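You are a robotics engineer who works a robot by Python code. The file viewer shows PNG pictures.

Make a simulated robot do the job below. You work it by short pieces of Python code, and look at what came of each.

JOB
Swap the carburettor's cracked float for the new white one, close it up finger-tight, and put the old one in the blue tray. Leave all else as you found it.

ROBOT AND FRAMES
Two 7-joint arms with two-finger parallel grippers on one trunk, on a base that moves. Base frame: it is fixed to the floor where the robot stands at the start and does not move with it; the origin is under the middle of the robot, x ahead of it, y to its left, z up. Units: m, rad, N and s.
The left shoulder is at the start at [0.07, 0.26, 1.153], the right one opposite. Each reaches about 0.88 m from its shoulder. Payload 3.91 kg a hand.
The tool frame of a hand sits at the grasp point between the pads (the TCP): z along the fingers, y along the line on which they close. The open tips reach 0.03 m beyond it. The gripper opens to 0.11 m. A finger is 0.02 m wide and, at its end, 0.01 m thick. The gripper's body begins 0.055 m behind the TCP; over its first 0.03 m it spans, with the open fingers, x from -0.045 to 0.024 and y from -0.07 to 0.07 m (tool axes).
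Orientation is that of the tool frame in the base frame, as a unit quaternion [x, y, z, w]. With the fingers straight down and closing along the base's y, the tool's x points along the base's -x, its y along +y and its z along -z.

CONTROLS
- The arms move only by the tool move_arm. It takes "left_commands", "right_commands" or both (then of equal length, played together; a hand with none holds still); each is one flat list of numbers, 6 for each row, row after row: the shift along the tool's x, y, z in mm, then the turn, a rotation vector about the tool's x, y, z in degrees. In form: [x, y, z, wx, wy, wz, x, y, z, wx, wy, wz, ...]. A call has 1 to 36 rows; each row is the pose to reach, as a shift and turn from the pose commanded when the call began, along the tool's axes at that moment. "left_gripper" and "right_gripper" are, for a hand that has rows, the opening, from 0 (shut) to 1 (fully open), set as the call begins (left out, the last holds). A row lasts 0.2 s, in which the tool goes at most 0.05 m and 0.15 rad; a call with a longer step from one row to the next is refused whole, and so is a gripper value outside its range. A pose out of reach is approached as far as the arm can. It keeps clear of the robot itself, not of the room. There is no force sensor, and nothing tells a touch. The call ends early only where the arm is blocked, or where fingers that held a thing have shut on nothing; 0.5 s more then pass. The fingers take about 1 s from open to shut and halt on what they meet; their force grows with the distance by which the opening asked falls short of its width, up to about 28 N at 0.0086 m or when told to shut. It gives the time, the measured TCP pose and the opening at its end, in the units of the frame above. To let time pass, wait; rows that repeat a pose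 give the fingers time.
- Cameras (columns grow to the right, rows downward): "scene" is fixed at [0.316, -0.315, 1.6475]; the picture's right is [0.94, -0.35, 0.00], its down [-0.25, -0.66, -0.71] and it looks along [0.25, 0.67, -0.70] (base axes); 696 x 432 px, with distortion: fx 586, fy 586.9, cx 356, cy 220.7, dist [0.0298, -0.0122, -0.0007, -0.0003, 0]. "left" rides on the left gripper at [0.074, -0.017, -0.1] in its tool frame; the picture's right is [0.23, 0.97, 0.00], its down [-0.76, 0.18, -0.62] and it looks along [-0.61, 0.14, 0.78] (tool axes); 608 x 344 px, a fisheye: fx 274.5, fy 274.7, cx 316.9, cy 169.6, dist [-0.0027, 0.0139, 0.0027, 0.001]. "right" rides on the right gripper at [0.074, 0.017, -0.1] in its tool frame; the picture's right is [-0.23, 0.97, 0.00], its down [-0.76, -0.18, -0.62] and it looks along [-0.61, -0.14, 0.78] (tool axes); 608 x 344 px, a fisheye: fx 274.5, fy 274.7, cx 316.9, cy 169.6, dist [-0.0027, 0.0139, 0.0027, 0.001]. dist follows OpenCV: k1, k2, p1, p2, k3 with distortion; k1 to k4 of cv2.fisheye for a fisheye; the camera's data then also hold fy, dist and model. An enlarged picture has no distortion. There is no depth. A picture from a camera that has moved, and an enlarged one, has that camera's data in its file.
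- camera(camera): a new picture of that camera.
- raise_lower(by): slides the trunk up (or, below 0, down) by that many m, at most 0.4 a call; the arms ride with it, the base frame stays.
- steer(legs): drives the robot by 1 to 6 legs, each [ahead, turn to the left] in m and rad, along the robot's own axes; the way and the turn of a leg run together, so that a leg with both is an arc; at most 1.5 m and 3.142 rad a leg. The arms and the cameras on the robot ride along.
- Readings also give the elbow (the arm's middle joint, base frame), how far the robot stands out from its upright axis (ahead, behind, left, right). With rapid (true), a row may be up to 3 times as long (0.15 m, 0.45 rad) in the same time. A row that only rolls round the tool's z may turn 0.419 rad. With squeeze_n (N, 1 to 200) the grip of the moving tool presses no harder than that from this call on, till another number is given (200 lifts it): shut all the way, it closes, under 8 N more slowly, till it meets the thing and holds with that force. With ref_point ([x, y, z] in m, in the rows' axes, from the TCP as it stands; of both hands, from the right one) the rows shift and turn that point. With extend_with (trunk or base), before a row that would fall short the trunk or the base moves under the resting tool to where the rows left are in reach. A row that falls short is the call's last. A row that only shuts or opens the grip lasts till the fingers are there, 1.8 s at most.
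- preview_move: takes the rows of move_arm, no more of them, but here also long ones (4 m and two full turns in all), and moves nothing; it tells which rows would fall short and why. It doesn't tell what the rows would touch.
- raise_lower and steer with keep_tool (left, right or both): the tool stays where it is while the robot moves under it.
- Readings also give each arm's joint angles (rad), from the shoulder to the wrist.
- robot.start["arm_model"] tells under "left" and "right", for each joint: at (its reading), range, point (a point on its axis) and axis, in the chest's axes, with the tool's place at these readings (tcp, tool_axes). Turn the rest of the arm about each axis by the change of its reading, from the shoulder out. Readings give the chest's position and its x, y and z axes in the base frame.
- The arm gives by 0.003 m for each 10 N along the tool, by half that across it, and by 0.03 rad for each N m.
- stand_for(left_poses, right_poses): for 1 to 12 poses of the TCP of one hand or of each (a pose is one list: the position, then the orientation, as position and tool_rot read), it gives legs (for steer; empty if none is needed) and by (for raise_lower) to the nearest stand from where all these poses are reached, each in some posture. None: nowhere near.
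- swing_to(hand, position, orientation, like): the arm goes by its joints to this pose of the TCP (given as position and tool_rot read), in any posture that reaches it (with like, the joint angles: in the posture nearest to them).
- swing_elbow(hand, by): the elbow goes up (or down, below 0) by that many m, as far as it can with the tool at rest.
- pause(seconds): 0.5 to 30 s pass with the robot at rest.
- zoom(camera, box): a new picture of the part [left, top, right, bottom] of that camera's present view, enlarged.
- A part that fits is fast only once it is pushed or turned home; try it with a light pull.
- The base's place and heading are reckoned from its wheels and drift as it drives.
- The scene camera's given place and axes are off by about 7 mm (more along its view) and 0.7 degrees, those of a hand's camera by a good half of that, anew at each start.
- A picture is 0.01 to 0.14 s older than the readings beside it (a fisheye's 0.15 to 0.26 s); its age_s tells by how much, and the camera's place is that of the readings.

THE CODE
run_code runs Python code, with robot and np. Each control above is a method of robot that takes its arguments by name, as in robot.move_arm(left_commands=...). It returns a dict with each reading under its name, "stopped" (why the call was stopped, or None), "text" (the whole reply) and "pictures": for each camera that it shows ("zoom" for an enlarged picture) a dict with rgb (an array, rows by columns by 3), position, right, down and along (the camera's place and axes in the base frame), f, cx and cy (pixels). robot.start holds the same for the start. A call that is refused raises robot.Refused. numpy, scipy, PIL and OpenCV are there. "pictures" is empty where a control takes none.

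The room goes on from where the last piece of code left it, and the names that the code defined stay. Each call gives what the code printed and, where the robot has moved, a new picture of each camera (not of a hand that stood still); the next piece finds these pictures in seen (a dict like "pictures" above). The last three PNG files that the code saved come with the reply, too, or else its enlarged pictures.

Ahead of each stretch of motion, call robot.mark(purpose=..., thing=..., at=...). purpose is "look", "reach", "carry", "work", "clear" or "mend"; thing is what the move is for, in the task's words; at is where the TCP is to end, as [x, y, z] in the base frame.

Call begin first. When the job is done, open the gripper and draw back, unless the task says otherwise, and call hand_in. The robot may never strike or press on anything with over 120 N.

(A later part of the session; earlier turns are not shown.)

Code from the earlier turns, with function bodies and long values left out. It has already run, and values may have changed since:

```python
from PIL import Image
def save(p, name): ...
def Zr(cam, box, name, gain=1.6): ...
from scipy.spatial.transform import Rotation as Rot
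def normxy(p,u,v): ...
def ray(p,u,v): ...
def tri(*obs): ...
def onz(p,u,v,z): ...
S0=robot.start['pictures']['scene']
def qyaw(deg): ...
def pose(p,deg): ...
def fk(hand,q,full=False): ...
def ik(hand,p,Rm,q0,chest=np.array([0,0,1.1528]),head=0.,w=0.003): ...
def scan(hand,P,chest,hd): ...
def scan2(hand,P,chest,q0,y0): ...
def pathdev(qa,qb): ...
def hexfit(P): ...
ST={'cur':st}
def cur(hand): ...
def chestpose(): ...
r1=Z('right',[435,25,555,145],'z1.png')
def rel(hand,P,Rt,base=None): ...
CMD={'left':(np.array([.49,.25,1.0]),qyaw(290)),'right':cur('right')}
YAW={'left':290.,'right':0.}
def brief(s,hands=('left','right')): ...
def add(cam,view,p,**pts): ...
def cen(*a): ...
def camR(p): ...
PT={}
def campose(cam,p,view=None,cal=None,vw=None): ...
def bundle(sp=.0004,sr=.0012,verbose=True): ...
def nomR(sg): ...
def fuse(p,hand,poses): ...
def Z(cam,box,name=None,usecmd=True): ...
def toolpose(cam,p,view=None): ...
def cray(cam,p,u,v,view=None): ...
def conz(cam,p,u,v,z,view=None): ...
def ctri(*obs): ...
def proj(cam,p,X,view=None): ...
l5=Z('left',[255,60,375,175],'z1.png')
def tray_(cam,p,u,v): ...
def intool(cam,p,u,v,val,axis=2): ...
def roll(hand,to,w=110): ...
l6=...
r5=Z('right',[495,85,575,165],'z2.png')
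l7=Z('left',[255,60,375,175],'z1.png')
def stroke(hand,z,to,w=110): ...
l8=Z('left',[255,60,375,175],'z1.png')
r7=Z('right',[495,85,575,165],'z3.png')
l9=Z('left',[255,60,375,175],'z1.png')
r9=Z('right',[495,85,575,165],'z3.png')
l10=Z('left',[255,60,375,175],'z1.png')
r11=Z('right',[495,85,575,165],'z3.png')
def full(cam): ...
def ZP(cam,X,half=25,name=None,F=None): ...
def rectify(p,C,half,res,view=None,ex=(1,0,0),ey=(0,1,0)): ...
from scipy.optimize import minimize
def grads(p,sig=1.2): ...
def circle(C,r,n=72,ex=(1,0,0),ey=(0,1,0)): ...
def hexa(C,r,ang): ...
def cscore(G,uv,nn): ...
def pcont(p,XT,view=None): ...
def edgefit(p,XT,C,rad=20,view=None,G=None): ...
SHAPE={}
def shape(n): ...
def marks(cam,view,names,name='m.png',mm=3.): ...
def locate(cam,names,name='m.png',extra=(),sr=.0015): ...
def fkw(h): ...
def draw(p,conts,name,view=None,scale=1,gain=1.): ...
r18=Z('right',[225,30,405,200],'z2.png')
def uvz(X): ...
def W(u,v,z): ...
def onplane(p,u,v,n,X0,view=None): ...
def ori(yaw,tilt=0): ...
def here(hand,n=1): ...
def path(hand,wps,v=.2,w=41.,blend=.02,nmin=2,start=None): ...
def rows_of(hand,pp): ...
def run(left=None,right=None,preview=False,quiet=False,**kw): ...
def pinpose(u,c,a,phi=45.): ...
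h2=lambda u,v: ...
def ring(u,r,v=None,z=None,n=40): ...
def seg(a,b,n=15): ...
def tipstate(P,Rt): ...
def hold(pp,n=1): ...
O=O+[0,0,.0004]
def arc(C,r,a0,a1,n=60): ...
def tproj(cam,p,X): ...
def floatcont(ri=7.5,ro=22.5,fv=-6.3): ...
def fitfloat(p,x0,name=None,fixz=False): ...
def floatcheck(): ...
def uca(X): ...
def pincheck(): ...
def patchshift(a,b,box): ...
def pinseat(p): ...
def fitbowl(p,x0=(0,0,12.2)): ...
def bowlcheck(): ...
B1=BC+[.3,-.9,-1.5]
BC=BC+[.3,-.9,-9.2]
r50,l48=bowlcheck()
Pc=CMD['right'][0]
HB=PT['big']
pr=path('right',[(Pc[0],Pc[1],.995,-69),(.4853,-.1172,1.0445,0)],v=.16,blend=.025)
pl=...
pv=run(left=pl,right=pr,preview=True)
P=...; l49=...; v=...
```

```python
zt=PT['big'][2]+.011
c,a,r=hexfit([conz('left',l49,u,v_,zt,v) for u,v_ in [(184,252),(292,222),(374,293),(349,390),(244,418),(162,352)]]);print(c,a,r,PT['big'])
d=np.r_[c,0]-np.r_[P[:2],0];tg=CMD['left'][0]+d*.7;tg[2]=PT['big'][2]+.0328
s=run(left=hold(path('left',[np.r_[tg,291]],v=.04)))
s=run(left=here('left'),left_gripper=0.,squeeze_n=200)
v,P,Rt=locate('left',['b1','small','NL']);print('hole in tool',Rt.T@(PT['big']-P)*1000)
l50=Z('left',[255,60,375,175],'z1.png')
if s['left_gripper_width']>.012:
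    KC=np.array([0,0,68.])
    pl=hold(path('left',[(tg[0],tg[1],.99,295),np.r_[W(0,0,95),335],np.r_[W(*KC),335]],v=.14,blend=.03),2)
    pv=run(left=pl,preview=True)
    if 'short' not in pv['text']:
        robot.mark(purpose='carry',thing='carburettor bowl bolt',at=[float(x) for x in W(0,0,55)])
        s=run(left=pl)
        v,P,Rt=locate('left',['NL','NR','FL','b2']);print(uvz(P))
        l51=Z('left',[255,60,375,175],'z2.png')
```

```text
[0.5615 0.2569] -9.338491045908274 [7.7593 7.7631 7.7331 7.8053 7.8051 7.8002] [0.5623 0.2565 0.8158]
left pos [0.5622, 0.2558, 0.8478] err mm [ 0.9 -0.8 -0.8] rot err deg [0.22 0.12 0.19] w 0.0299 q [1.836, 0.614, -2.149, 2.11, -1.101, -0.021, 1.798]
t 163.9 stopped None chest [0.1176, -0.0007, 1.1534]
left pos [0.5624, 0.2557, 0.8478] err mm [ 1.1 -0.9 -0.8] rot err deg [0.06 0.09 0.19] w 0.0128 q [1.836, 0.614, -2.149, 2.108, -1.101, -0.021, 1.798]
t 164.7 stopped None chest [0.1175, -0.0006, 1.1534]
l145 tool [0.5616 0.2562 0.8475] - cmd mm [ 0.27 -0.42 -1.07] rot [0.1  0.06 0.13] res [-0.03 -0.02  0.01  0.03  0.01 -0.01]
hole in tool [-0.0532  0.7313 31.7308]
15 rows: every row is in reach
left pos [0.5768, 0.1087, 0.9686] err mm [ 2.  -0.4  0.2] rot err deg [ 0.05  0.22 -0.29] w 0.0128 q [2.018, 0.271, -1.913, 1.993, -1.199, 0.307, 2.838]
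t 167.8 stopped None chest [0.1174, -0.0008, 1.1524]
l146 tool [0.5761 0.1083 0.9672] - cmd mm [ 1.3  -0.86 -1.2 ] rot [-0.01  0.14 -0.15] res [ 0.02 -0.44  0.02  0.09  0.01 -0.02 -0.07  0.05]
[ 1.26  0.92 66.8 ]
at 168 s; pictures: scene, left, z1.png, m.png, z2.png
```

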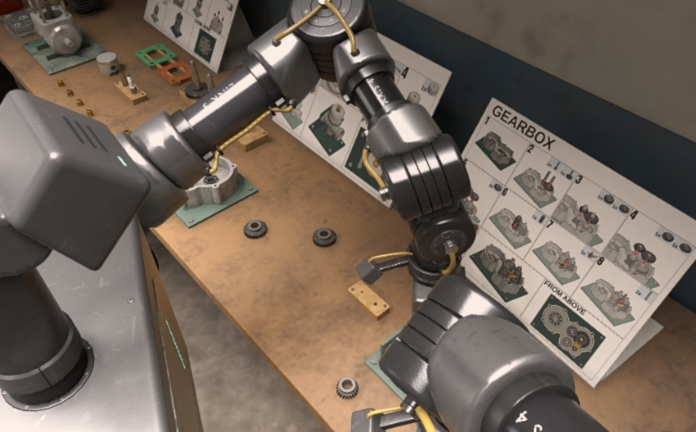

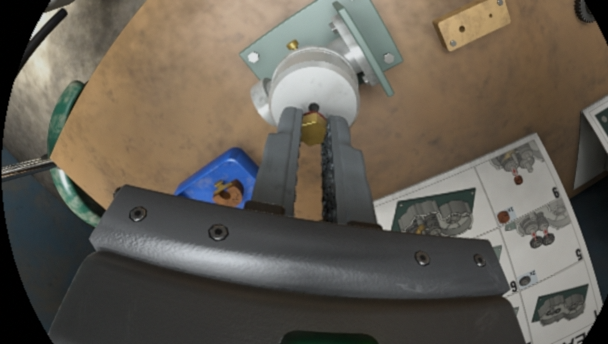

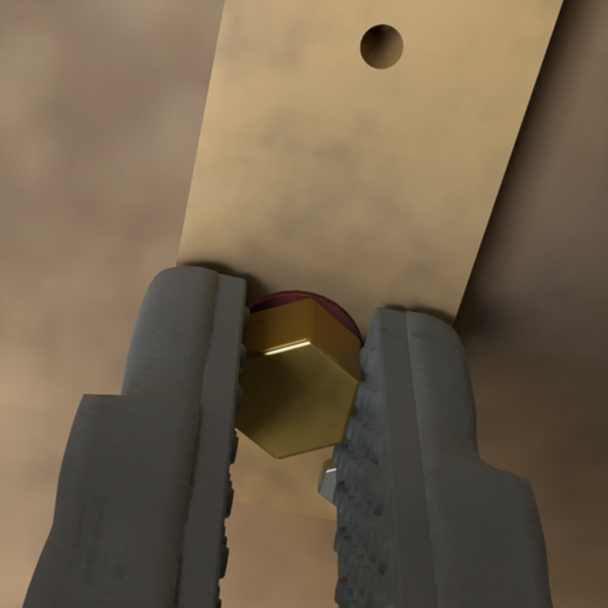

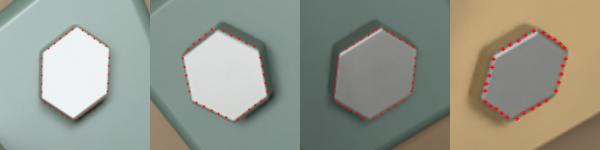

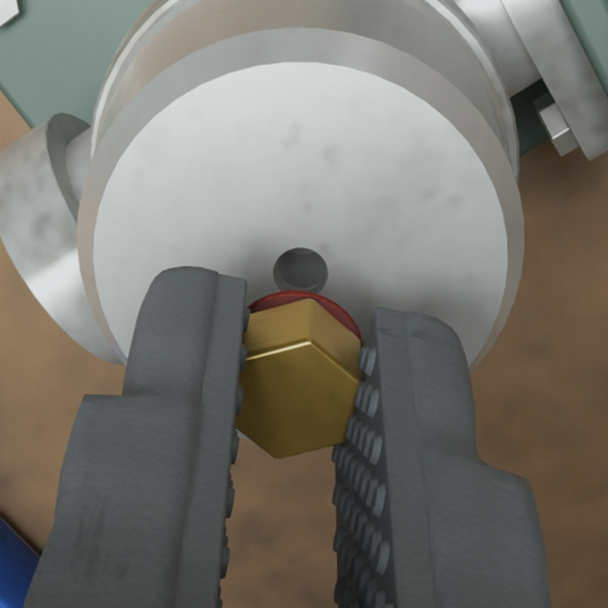

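```python
a=intool('left',l51,309,342,.0209)*1000;b=intool('left',l51,278,458,.0209)*1000;BT=(a+b)/2;print(a,b,BT)
print('hole seen at',uvz(conz('left',l51,300.5,272,O[2]+.018,v)))
PT['lid']=W(.2,-.38,18.04);SHAPE['lid']=('circ',.0261)
def boltcheck():
    p=Z('left',[255,60,375,175],'z1.png')
    X,Tn=circle(PT['lid'],.0261,120);uv=proj('left',p,X);m=(uv[:,1]<265)|((uv[:,0]>470)&(uv[:,1]<400))|((uv[:,0]<120)&(uv[:,1]<380))
    c=edgefit(p,(X[m],Tn[m]),PT['lid'],16)[0]
    v,P,Rt=locate('left',['NR','FL','b2'],extra=[(p,'lid',*c)]);st_=uvz(P+Rt@np.r_[BT[:2],40.2]/1000);print('tool',uvz(P),'stud end',st_);return st_,p
e,_=boltcheck()
KC=KC+[-.8*e[0],-.8*(e[1]+.2),-6.5]
s=run(left=hold(path('left',[np.r_[W(*KC),335]],v=.02)))
e,l52=boltcheck()
```

```text
[ 7.9866  0.0341 20.9   ] [-7.2998 -0.1434 20.9   ] [ 0.3434 -0.0547 20.9   ]
hole seen at [-0.43 -0.7  18.  ]
l147 tool [0.5766 0.1078 0.9672] - cmd mm [ 1.8  -1.3  -1.23] rot [ 0.11  0.3  -0.1 ] res [ 0.06 -0.02  0.08 -0.07 -0.07 -0.01 -0.08  0.23]
tool [ 1.85  1.23 66.77] stud end [ 1.49  0.78 26.57]
left pos [0.5744, 0.1107, 0.9616] err mm [ 0.8  0.7 -0.3] rot err deg [ 0.05  0.22 -0.29] w 0.0128 q [2.005, 0.274, -1.916, 2.004, -1.196, 0.29, 2.843]
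t 168.9 stopped None chest [0.1175, -0.0007, 1.1524]
l148 tool [0.5739 0.1092 0.9619] - cmd mm [ 0.24 -0.74 -0.03] rot [ 0.13  0.23 -0.2 ] res [ 0.02 -0.03  0.06 -0.11 -0.03  0.04 -0.06  0.12]
tool [-0.41 -0.82 61.47] stud end [-0.76 -1.22 21.27]
at 169 s; pictures: scene, left, z1.png, m.png
```

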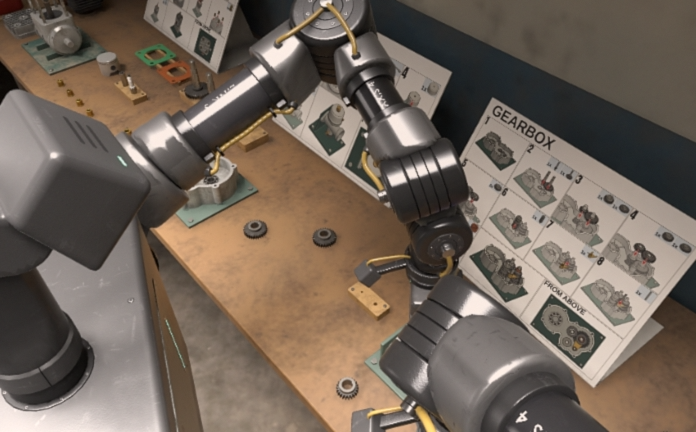

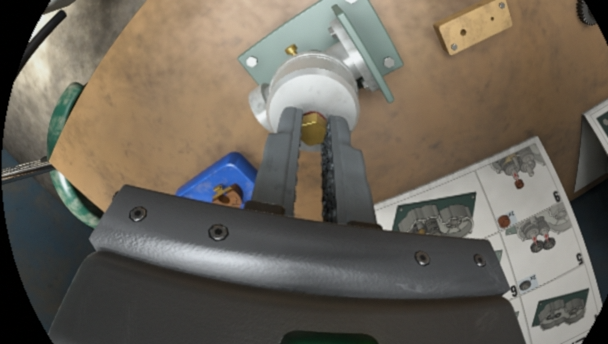

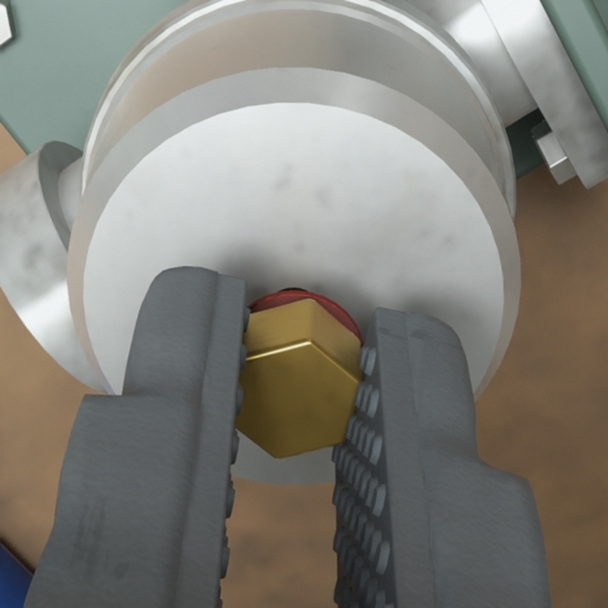

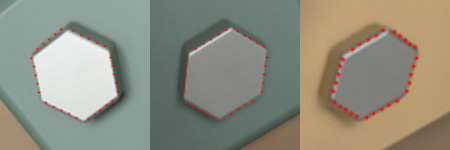

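```python
KC=KC+[.6,.7,-2.3]
s=run(left=hold(path('left',[np.r_[W(*KC),335]],v=.015)))
e,l53=boltcheck()
```

```text
left pos [0.575, 0.1089, 0.9589] err mm [ 0.5 -0.8 -0.7] rot err deg [ 0.05  0.22 -0.29] w 0.0128 q [1.998, 0.272, -1.92, 1.998, -1.196, 0.284, 2.84]
t 169.6 stopped None chest [0.1176, -0.0006, 1.1524]
l149 tool [0.574  0.1093 0.9588] - cmd mm [-0.46 -0.4  -0.76] rot [ 0.12  0.18 -0.18] res [ 0.    0.01  0.09 -0.09 -0.03  0.03 -0.04  0.03]
tool [-0.38 -0.65 58.44] stud end [-0.71 -1.02 18.24]
at 170 s; pictures: scene, z1.png, m.png
```

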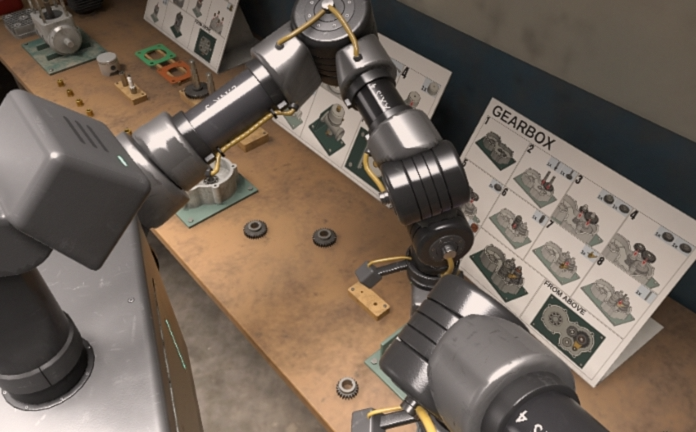

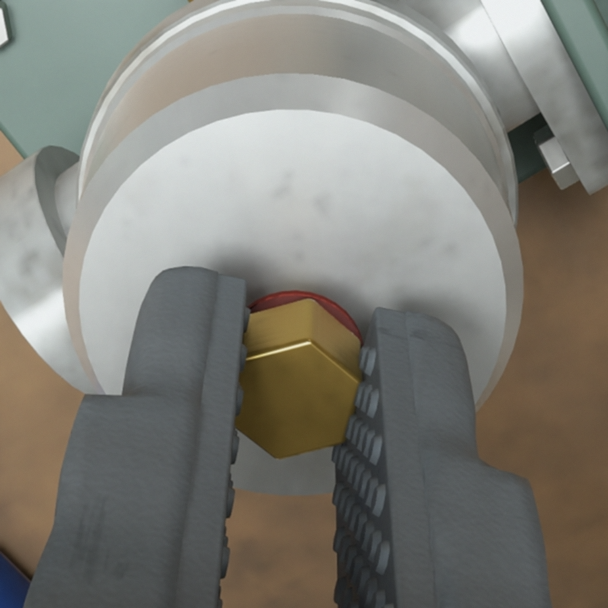

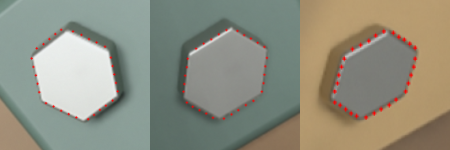

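```python
def fitlid(p,z0):
    X,Tn=circle([0,0,0],26.1,160);uv=tproj('left',p,(X+[0,0,z0])/1000)
    m=(uv[:,1]<260)|((uv[:,0]>480)&(uv[:,1]<400))|((uv[:,0]<115)&(uv[:,1]<375))|((uv[:,0]>240)&(uv[:,0]<325));X=X[m];Tn=Tn[m]
    def uvn(x):
        uv=tproj('left',p,(X+x)/1000);t=tproj('left',p,(X+.1*Tn+x)/1000)-uv;t/=np.linalg.norm(t,axis=1)[:,None];return uv,np.c_[-t[:,1],t[:,0]]
    x=np.array([0,0,z0],float)
    for sig in (6,3,1.2):
        G=grads(p,sig);x=minimize(lambda x:-cscore(G,*uvn(x)),x,method='Nelder-Mead',options=dict(initial_simplex=x+np.vstack([np.zeros(3),np.eye(3)])*sig/6,xatol=.003,fatol=1e-7)).x
    return x
for nm,p,rise,a,b in (('l5',l5,0,(306,340),(283,458)),('l6',l6,.79,(308,340),(280,458)),('l8',l8,1.62,(310,344),(278,461)),('l9',l9,2.46,(307,352),(275,467)),('l10',l10,3.29,(307,342),(278,460))):
    x=fitlid(p,33+rise);zt=(x[2]-10.9-rise)/1000;c=(intool('left',p,*a,zt)+intool('left',p,*b,zt))*500
    print(nm,'lid',x.round(2),'bolt',c.round(2),'bolt-lid',(c-x)[:2].round(2))
for p,z in ((l51,49),(l52,43.5),(l53,40.4)):
    x=fitlid(p,z);print('now lid',x.round(2),'bolt-lid',(BT-x)[:2].round(2))
```

```text
l5 lid [ 0.19 -0.07 32.18] bolt [ 0.26  0.08 21.28] bolt-lid [0.07 0.15]
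l6 lid [ 0.15 -0.07 33.  ] bolt [ 0.23  0.03 21.31] bolt-lid [0.08 0.09]
l8 lid [-0.05 -0.07 33.44] bolt [ 0.03  0.07 20.92] bolt-lid [0.08 0.14]
l9 lid [-1.49 -0.1  34.81] bolt [-1.25 -0.   21.45] bolt-lid [0.24 0.1 ]
l10 lid [-0.68 -0.1  36.2 ] bolt [-0.49 -0.   22.01] bolt-lid [0.19 0.1 ]
now lid [ 1.8   0.12 49.46] bolt-lid [-1.45 -0.17]
now lid [-1.1  -0.06 44.23] bolt-lid [1.45 0.  ]
now lid [-0.84 -0.18 41.27] bolt-lid [1.18 0.13]
at 170 s; pictures: none, as the robot has not moved
```

```python
KC=KC+[.65,.65,0]
s=run(left=hold(path('left',[np.r_[W(*KC),335]],v=.015)))
e,l54=boltcheck();x=fitlid(l54,41);print('lid',x.round(2),'bolt-lid',(BT-x)[:2].round(2))
```

```text
left pos [0.5748, 0.1089, 0.9589] err mm [-0.5 -0.4 -0.7] rot err deg [ 0.05  0.22 -0.29] w 0.0128 q [1.998, 0.272, -1.92, 1.998, -1.196, 0.284, 2.84]
t 170.3 stopped None chest [0.1175, -0.0007, 1.1524]
l150 tool [0.5752 0.1089 0.9581] - cmd mm [-0.09 -0.4  -1.52] rot [ 0.12  0.27 -0.19] res [ 0.04 -0.03  0.09 -0.05 -0.08 -0.01 -0.05  0.15]
tool [ 0.41  0.34 57.68] stud end [ 0.06 -0.09 17.48]
lid [ 0.22 -0.27 40.43] bolt-lid [0.13 0.21]
at 170 s; pictures: scene, z1.png, m.png
```

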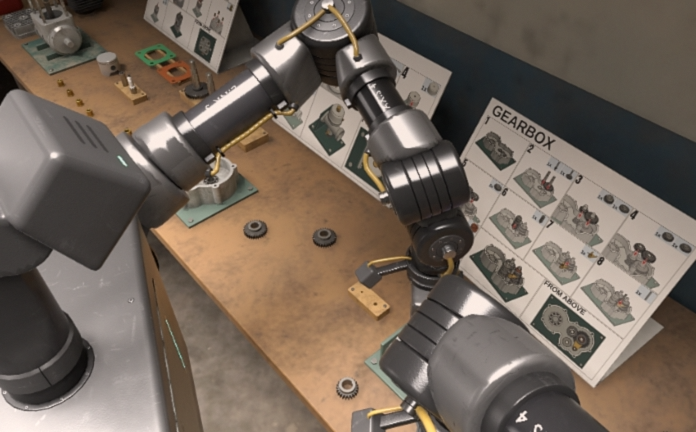

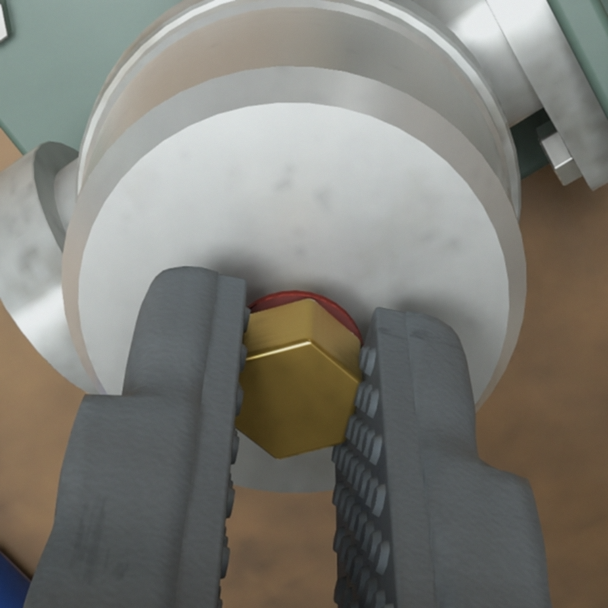

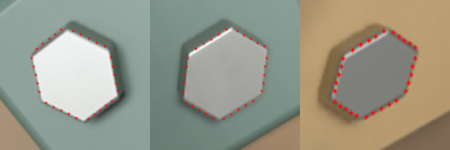

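```python
KC=KC+[-.1,-.1,-6.5]
s=run(left=hold(path('left',[np.r_[W(*KC),335]],v=.012)))
e,l55=boltcheck();x=fitlid(l55,36);print(KC,'lid',x.round(2),'bolt-lid',(BT-x)[:2].round(2))
```

```text
left pos [0.5748, 0.109, 0.9548] err mm [-0.4 -0.3  1.7] rot err deg [ 0.02  0.11 -0.29] w 0.0128 q [1.99, 0.272, -1.923, 1.998, -1.192, 0.272, 2.84]
t 171.6 stopped None chest [0.1173, -0.0006, 1.1525]
l151 tool [0.5753 0.1089 0.9538] - cmd mm [ 0.13 -0.43  0.68] rot [ 0.05  0.22 -0.19] res [ 0.03 -0.03  0.08 -0.08 -0.06  0.01 -0.05  0.22]
tool [ 0.4   0.44 53.38] stud end [ 0.11  0.03 13.18]
[-0.042  0.466 52.7  ] lid [ 0.42 -0.35 36.13] bolt-lid [-0.08  0.29]
at 172 s; pictures: scene, left, z1.png, m.png
```

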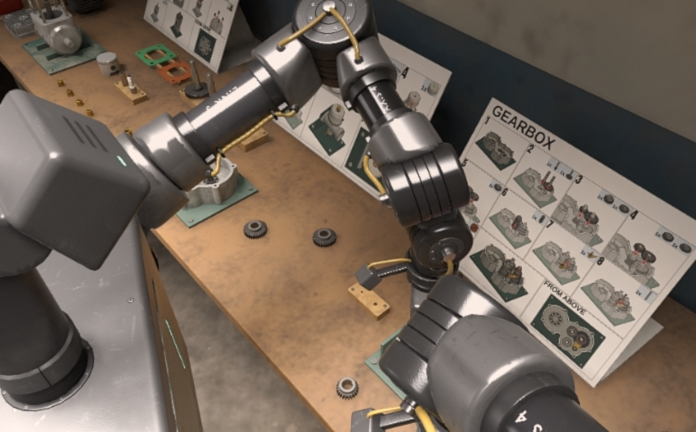

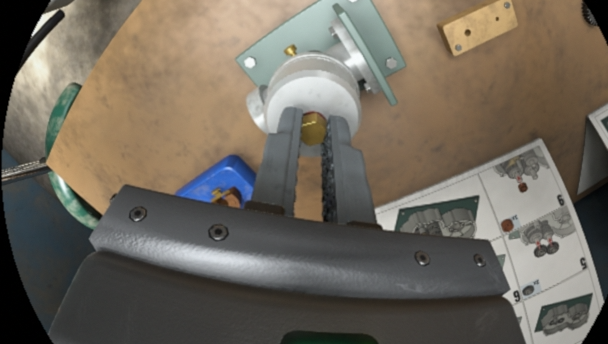

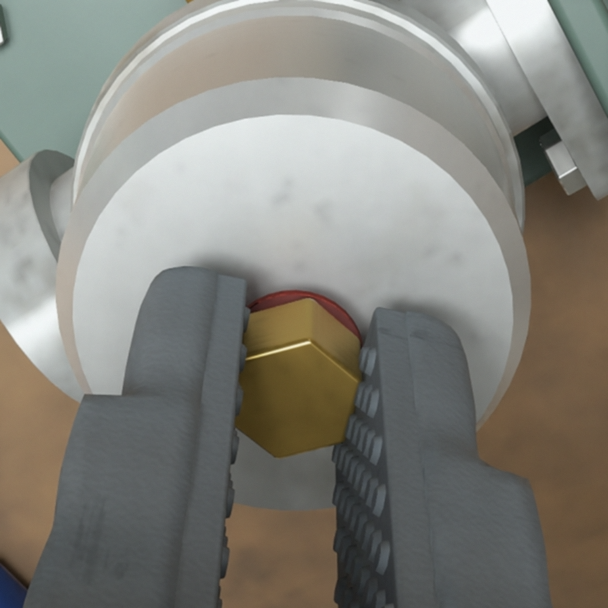

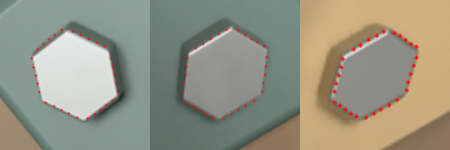

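```python
def stroke(hand,z,to,w=110):
    P=CMD[hand][0];pp=path(hand,[(P[0],P[1],P[2],to)],w=w);pp[:,2]=z
    return np.vstack([[P[0],P[1],z,YAW[hand],0],pp])
robot.mark(purpose='work',thing='carburettor bowl bolt (screw in)',at=[float(x) for x in W(0,0,51)])
s=run(left=stroke('left',O[2]+.0510,35,w=80));TIN=300
l56=Z('left',[255,60,375,175],'z1.png');x=fitlid(l56,35);print('lid',x.round(2))
r52=Z('right',[495,85,575,165],'z2.png')
```

```text
left pos [0.5757, 0.1097, 0.9539] err mm [0.5 0.4 2.5] rot err deg [ 0.11  0.03 -0.09] w 0.0128 q [2.183, 0.168, -2.234, 2.021, -0.845, 0.33, -2.332]
t 176.4 stopped None chest [0.1174, -0.0004, 1.1527]
lid [ 0.52  0.02 35.32]
at 176 s; pictures: scene, left, z1.png, z2.png
```

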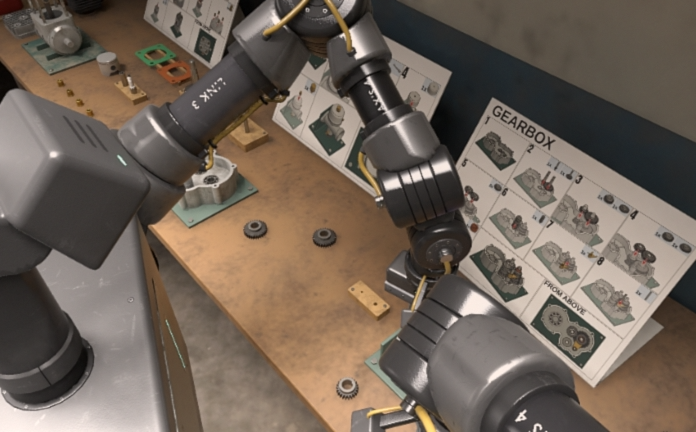

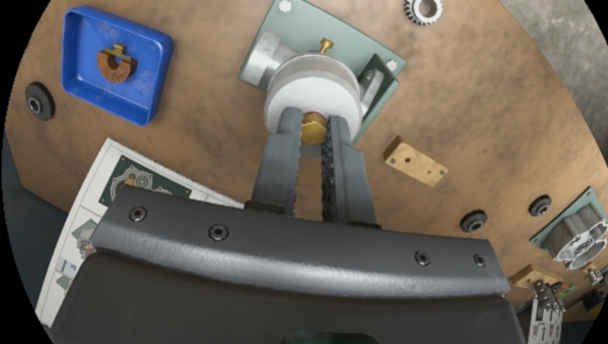

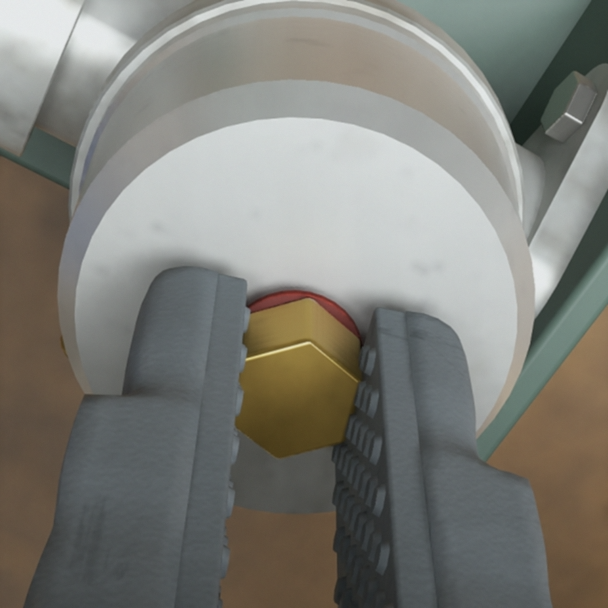

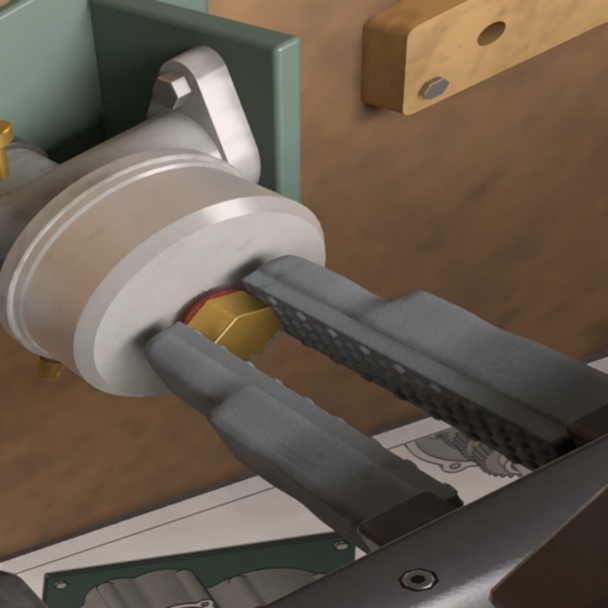

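```python
def bolt_height(p,yaw):
    """height of the bolt's top over its first place, from the right camera, referred to the fixed wall plate"""
    G=grads(p);c,sc,uv=edgefit(p,hexa(PT['bolt']+[0,0,.0015],.00765,yaw),PT['bolt']+[0,0,.0015],12,None,G)
    c=c-patchshift(r5,p,(70,10,310,150));k=proj('right',p,PT['bolt']+[0,0,.001])[0]-proj('right',p,PT['bolt'])[0]
    return c,k
for p in (r5,r7,r9,r11): p['cam']='right'
c5,k=bolt_height(r5,35)
def rise(p,yaw=35):
    c,k=bolt_height(p,yaw);d=c-c5;return round(.79+d@k/(k@k),2),round((d[0]*k[1]-d[1]*k[0])/(k@k),2)
print('while undoing',[rise(p) for p in (r5,r7,r9,r11)])
zz=.0532
s=run(left=here('left'),left_gripper=0.24,quiet=True)
p=Z('right',[495,85,575,165]);print(TIN,rise(p))
for i in range(2):
    s=run(left=stroke('left',O[2]+zz,335),quiet=True)
    s=run(left=here('left'),left_gripper=0.,quiet=True);w0=s['left_gripper_width']
    if not .012<w0<.0135: print('odd width',w0);break
    s=run(left=stroke('left',O[2]+zz-.001,35));TIN+=300;zz-=.00083
    l57=Z('left',[255,60,375,175],'z1.png')
    if s['left_gripper_width']>.0134: break
    s=run(left=here('left'),left_gripper=0.24,quiet=True)
    r53=Z('right',[495,85,575,165],'z2.png');print(TIN,rise(r53))
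```

```text
while undoing [(np.float64(0.79), np.float64(0.0)), (np.float64(0.96), np.float64(0.31)), (np.float64(2.45), np.float64(-0.1)), (np.float64(3.29), np.float64(-0.03))]
300 (np.float64(2.56), np.float64(0.8))
left pos [0.5753, 0.1087, 0.9521] err mm [ 0.1 -0.6 -0.5] rot err deg [0.07 0.14 0.17] w 0.0131 q [2.178, 0.171, -2.231, 2.025, -0.845, 0.326, -2.327]
t 185.5 stopped None chest [0.1176, -0.0006, 1.1528]
600 (np.float64(2.28), np.float64(0.09))
left pos [0.5749, 0.1095, 0.9512] err mm [-0.3  0.2 -0.6] rot err deg [ 0.    0.   -0.09] w 0.013 q [2.157, 0.187, -2.196, 2.025, -0.888, 0.314, -2.339]
t 194.8 stopped None chest [0.1182, -0.0002, 1.153]
900 (np.float64(0.86), np.float64(0.51))
at 196 s; pictures: scene, left, z1.png, z2.png
```

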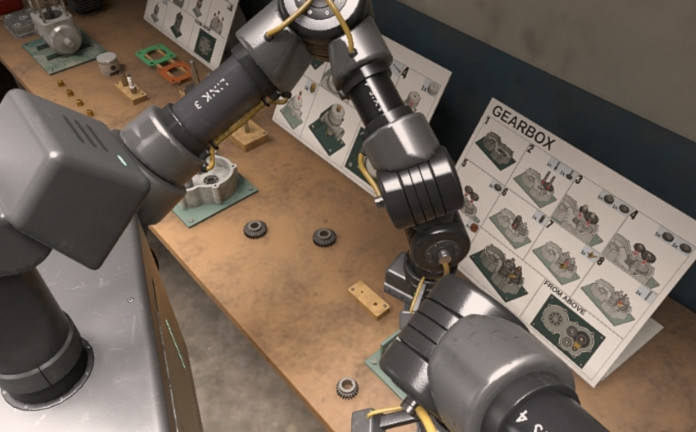

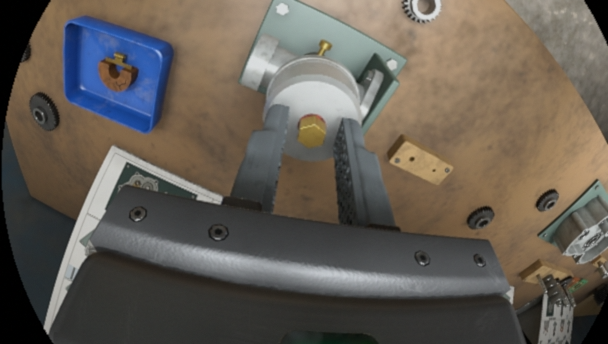

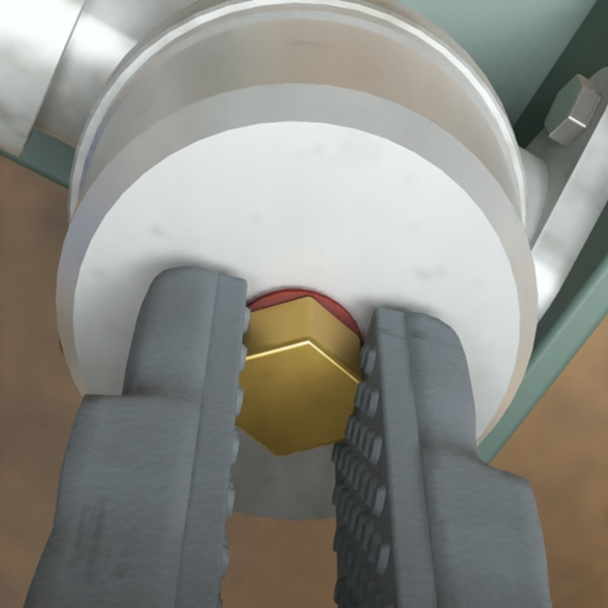

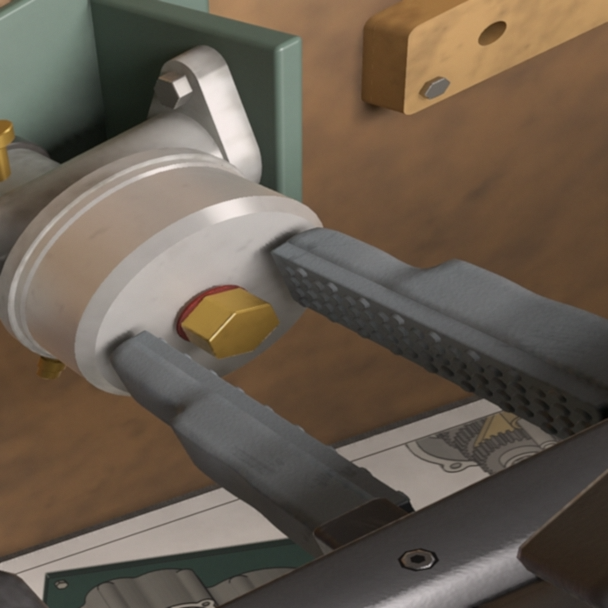

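```python
def rise2(p,ref=None,h0=1.62):
    ref=ref or r7
    d=patchshift(ref,p,(172,284,282,364))-patchshift(ref,p,(70,10,310,150))
    return round(float(h0+d@k/(k@k)),2),round(float((d[0]*k[1]-d[1]*k[0])/(k@k)),2)
print([rise2(q) for q in (r5,r7,r9,r11)],rise2(p),rise2(r53))
print(patchshift(r7,r53,(70,10,310,150)),patchshift(r7,r53,(360,0,608,120)),patchshift(r7,r53,(0,110,60,200)),patchshift(r7,r53,(25,350,66,390)),patchshift(r7,r53,(172,284,282,364)))
l58=Z('left',[255,60,375,175],'z1.png')
Image.fromarray(np.hstack([l7['rgb'],l58['rgb']])).save('z1.png')
```

```text
[(1.09, 0.03), (1.62, -0.0), (2.23, -0.04), (3.02, -0.03)] (2.77, 0.22) (1.63, 0.24)
Traceback (most recent call last):
  File "code105", line 7, in <module>
    print(patchshift(r7,r53,(70,10,310,150)),patchshift(r7,r53,(360,0,608,120)),patchshift(r7,r53,(0,110,60,200)),patchshift(r7,r53,(25,350,66,390)),patchshift(r7,r53,(172,284,282,364)))
                                             ~~~~~~~~~~^^^^^^^^^^^^^^^^^^^^^^^^
  File "code89", line 7, in patchshift
    return np.array([i+sub(*m[j,i-1:i+2])-x0,j+sub(*m[j-1:j+2,i])-y0])
                                               ~~~^^^^^^^^^^^^^^^
TypeError: patchshift.<locals>.<lambda>() missing 3 required positional arguments: 'l', 'c', and 'r'
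at 196 s; pictures: none, as the robot has not moved
```

```python
s=run(left=stroke('left',O[2]+zz+.0003,335),quiet=True)
s=run(left=here('left'),left_gripper=0.,quiet=True);print(s['left_gripper_width'])
s=run(left=stroke('left',O[2]+zz-.0007,35));TIN+=300;zz-=.00083
l59=Z('left',[255,60,375,175],'z3.png');print(fitlid(l59,33))
if s['left_gripper_width']<.0134:
    s=run(left=here('left'),left_gripper=0.24,quiet=True)
    r54=Z('right',[495,85,575,165]);print(TIN,rise2(r54,r5,.79),zz)
    l60=Z('left',[255,60,375,175])
    Image.fromarray(np.hstack([l7['rgb'],l60['rgb']])).save('z1.png');Image.fromarray(np.hstack([r5['rgb'],r54['rgb']])).save('z2.png')
```

```text
0.0131
left pos [0.5752, 0.1092, 0.9495] err mm [ 0.  -0.1 -1.7] rot err deg [-0.14  0.07 -0.09] w 0.0131 q [2.159, 0.182, -2.211, 2.025, -0.866, 0.312, -2.334]
t 204.4 stopped None chest [0.119, 0.0006, 1.1535]
[-0.4066  0.0438 32.1302]
1200 (0.78, 0.11) 0.050710000000000005
at 206 s; pictures: scene, z3.png, z1.png, z2.png
```

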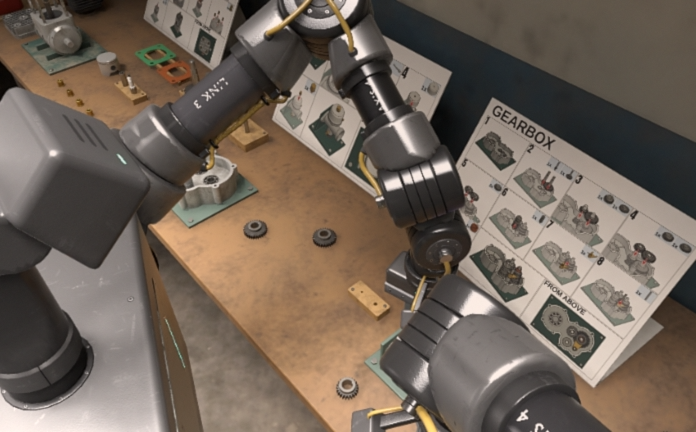

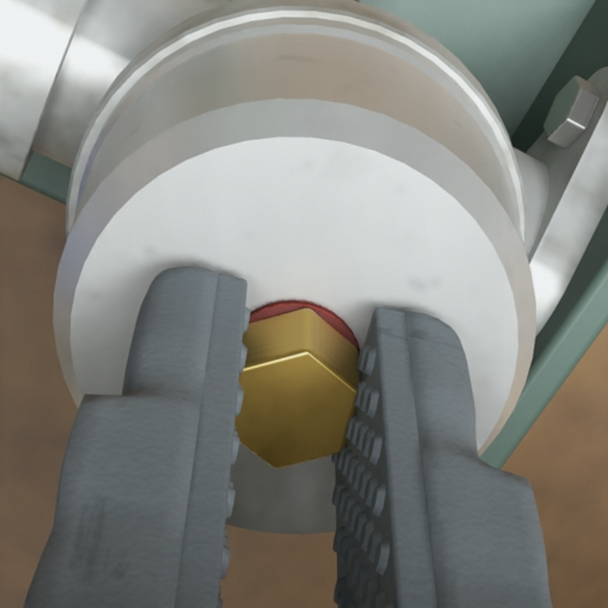

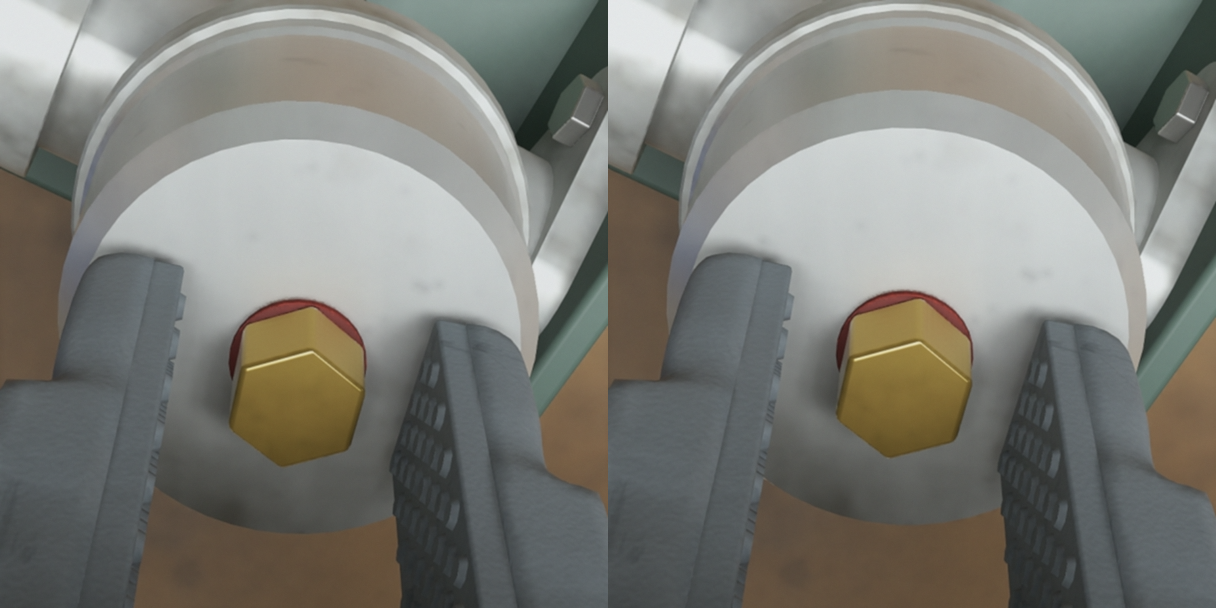

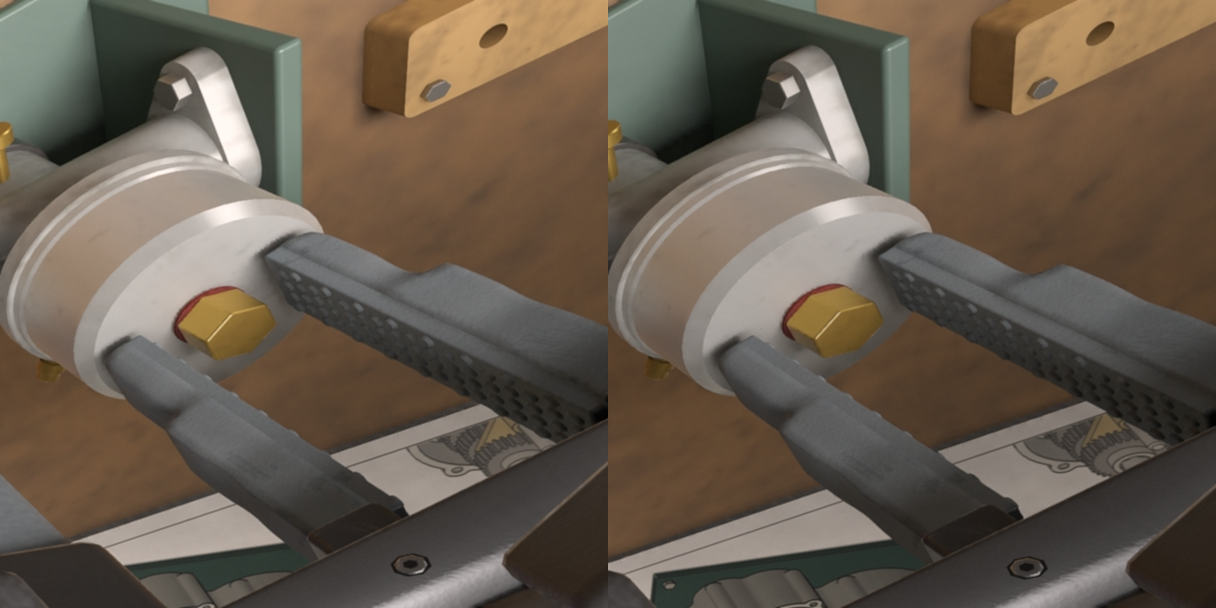

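```python
def fithex(p,z=21.2,name=None):
    X,Tn=hexa([0,0,0],7.6,0);m=np.abs(X[:,1])<5.4;X=X[m];Tn=Tn[m]
    def uvn(x):
        R=Rot.from_euler('z',x[2],degrees=True);c=np.r_[x[:2],z];uv=tproj('left',p,(R.apply(X)+c)/1000);t=tproj('left',p,(R.apply(X+.1*Tn)+c)/1000)-uv;t/=np.linalg.norm(t,axis=1)[:,None];return uv,np.c_[-t[:,1],t[:,0]]
    G=grads(p,1.8);x=np.array(max(((a,0,b) for a in np.arange(-2,2.1,.2) for b in np.arange(-30,30,2)),key=lambda x:cscore(G,*uvn(np.array(x)))))
    x=minimize(lambda x:-cscore(G,*uvn(x)),x,method='Nelder-Mead',options=dict(initial_simplex=x+np.vstack([np.zeros(3),np.diag([.1,.1,1])]),xatol=.003,fatol=1e-7)).x
    return x.round(2)
def tight():
    p=Z('left',[280,90,350,160],'z1.png');s=ST['cur'];print('yaw',YAW['left'],'width',s['left_gripper_width'],'hex in hand',fithex(p),'wrist lag deg',np.degrees((cur('left')[1]*CMD['left'][1].inv()).as_rotvec())[2].round(2));return p
s=run(left=stroke('left',O[2]+.0515,335),quiet=True)
s=run(left=here('left'),left_gripper=0.,quiet=True);tight()
s=run(left=hold(stroke('left',O[2]+.0507,95,w=80)));p=tight()
```

```text
yaw 335.0 width 0.0127 hex in hand [ 0.26 -0.12  0.41] wrist lag deg -0.07
left pos [0.5739, 0.1094, 0.9511] err mm [-1.3  0.1  0. ] rot err deg [ 0.08 -0.08 -0.13] w 0.0127 q [2.149, 0.188, -2.187, 2.023, -0.897, 0.312, -1.293]
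t 214.6 stopped None chest [0.1174, 0.0007, 1.1528]
yaw 95.0 width 0.0127 hex in hand [ 0.22 -0.03  0.18] wrist lag deg -0.13
at 215 s; pictures: scene, left, z1.png
```

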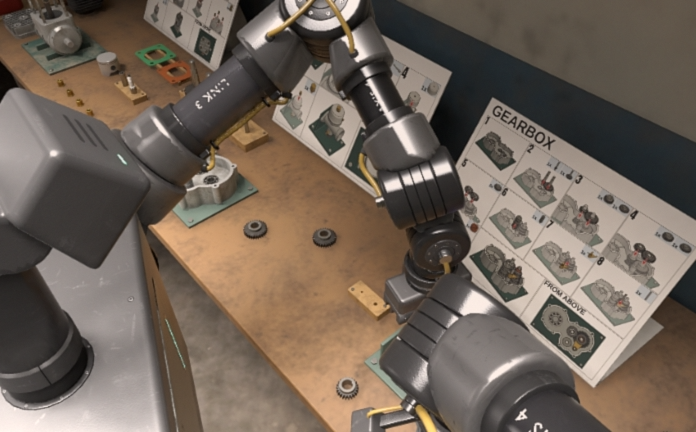

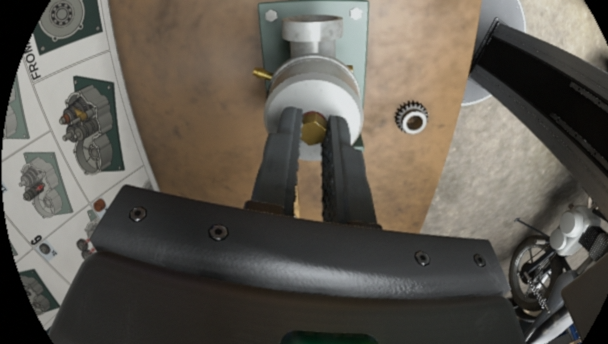

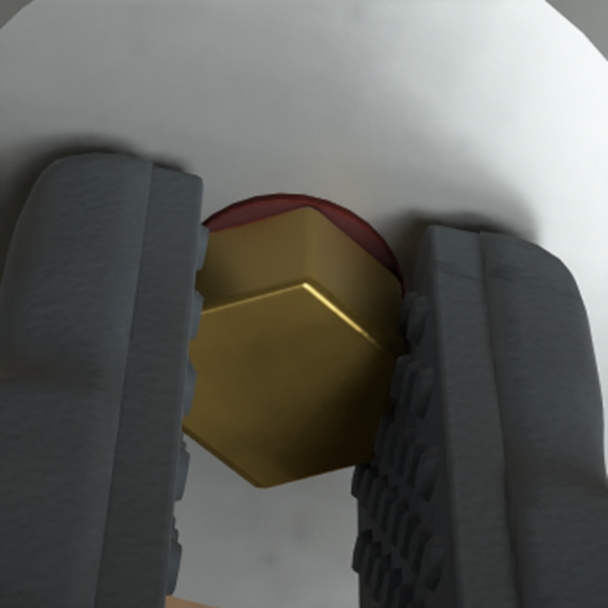

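```python
robot.mark(purpose='work',thing='carburettor bowl bolt (finger-tight)',at=[float(x) for x in CMD['left'][0]])
def turn_to(y,w=35):
    P=CMD['left'][0];return run(left=hold(path('left',[(P[0],P[1],P[2],y)],w=w)),quiet=True)
for y in (70,50):
    s=turn_to(y);p=tight()
    if abs(fithex(p)[2])>2.5 or s['left_gripper_width']>.0132: break
```

```text
yaw 70.0 width 0.0128 hex in hand [ 0.06 -0.01 -2.11] wrist lag deg 0.21
yaw 50.0 width 0.0143 hex in hand [  0.54   0.11 -14.93] wrist lag deg 0.41
at 218 s; pictures: scene, left, z1.png
```

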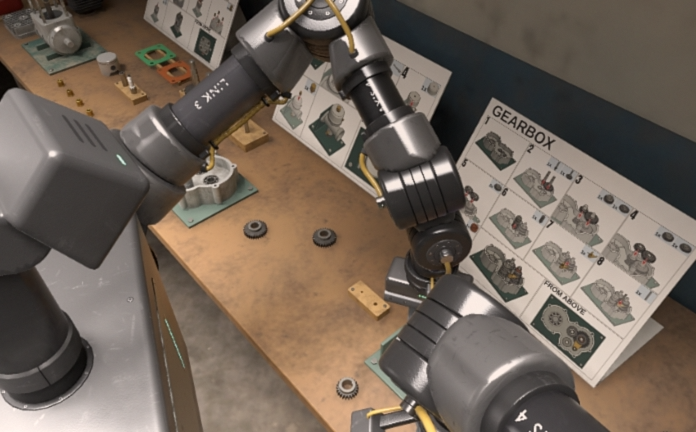

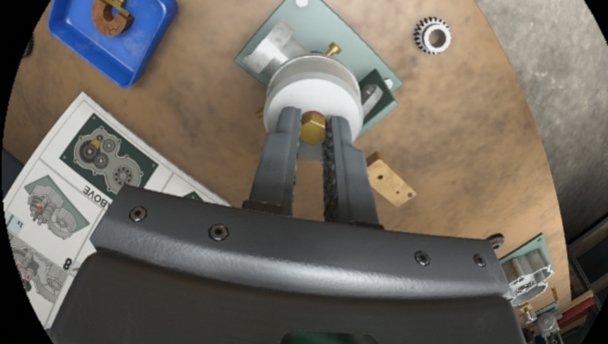

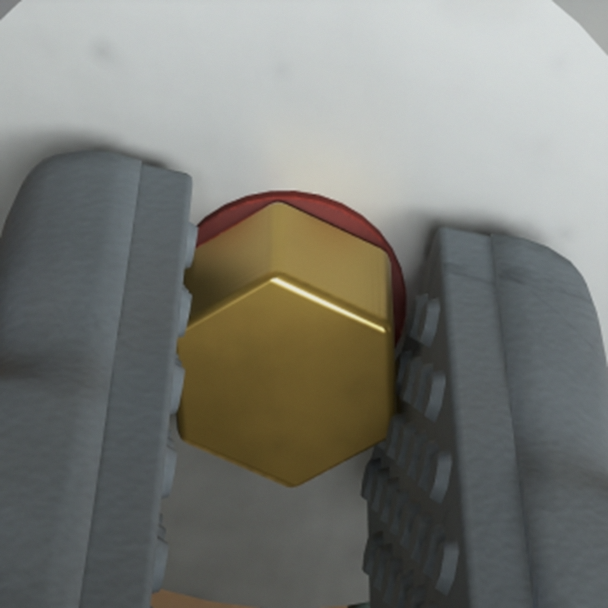

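```python
robot.mark(purpose='clear',thing='carburettor bowl bolt',at=[.54,.26,1.06])
s=run(left=here('left'),left_gripper=.4,quiet=True)
l61=Z('left',[255,60,375,175]);print(fithex(Z('left',[280,90,350,160])))
P=CMD['left'][0]
pl=path('left',[(P[0],P[1],1.02,50),(.54,.26,1.06,50)],v=.14,blend=.03)
pv=run(left=pl,preview=True)
if 'short' not in pv['text']:
    s=run(left=pl,left_gripper=1.0)
r55=Z('right',[435,25,555,145])
Image.fromarray(np.hstack([r1['rgb'],r55['rgb']])).save('z1.png')
r56=Z('right',[335,125,445,215]);Image.fromarray(np.hstack([l61['rgb'],r56['rgb']])).save('z2.png')
Fs=full('scene');Image.fromarray(np.hstack([S0['rgb'],Fs['rgb']])).save('z3.png')
```

```text
[  1.72   0.6  -16.46]
10 rows: every row is in reach
left pos [0.5403, 0.2606, 1.0601] err mm [0.3 0.6 0.1] rot err deg [-0.1  -0.05 -0.2 ] w 0.1095 q [2.433, 0.632, -2.157, 2.208, -1.15, 0.525, -2.358]
t 220.8 stopped None chest [0.1184, 0.0011, 1.1527]
at 221 s; pictures: scene, left, z1.png, z2.png, z3.png
```

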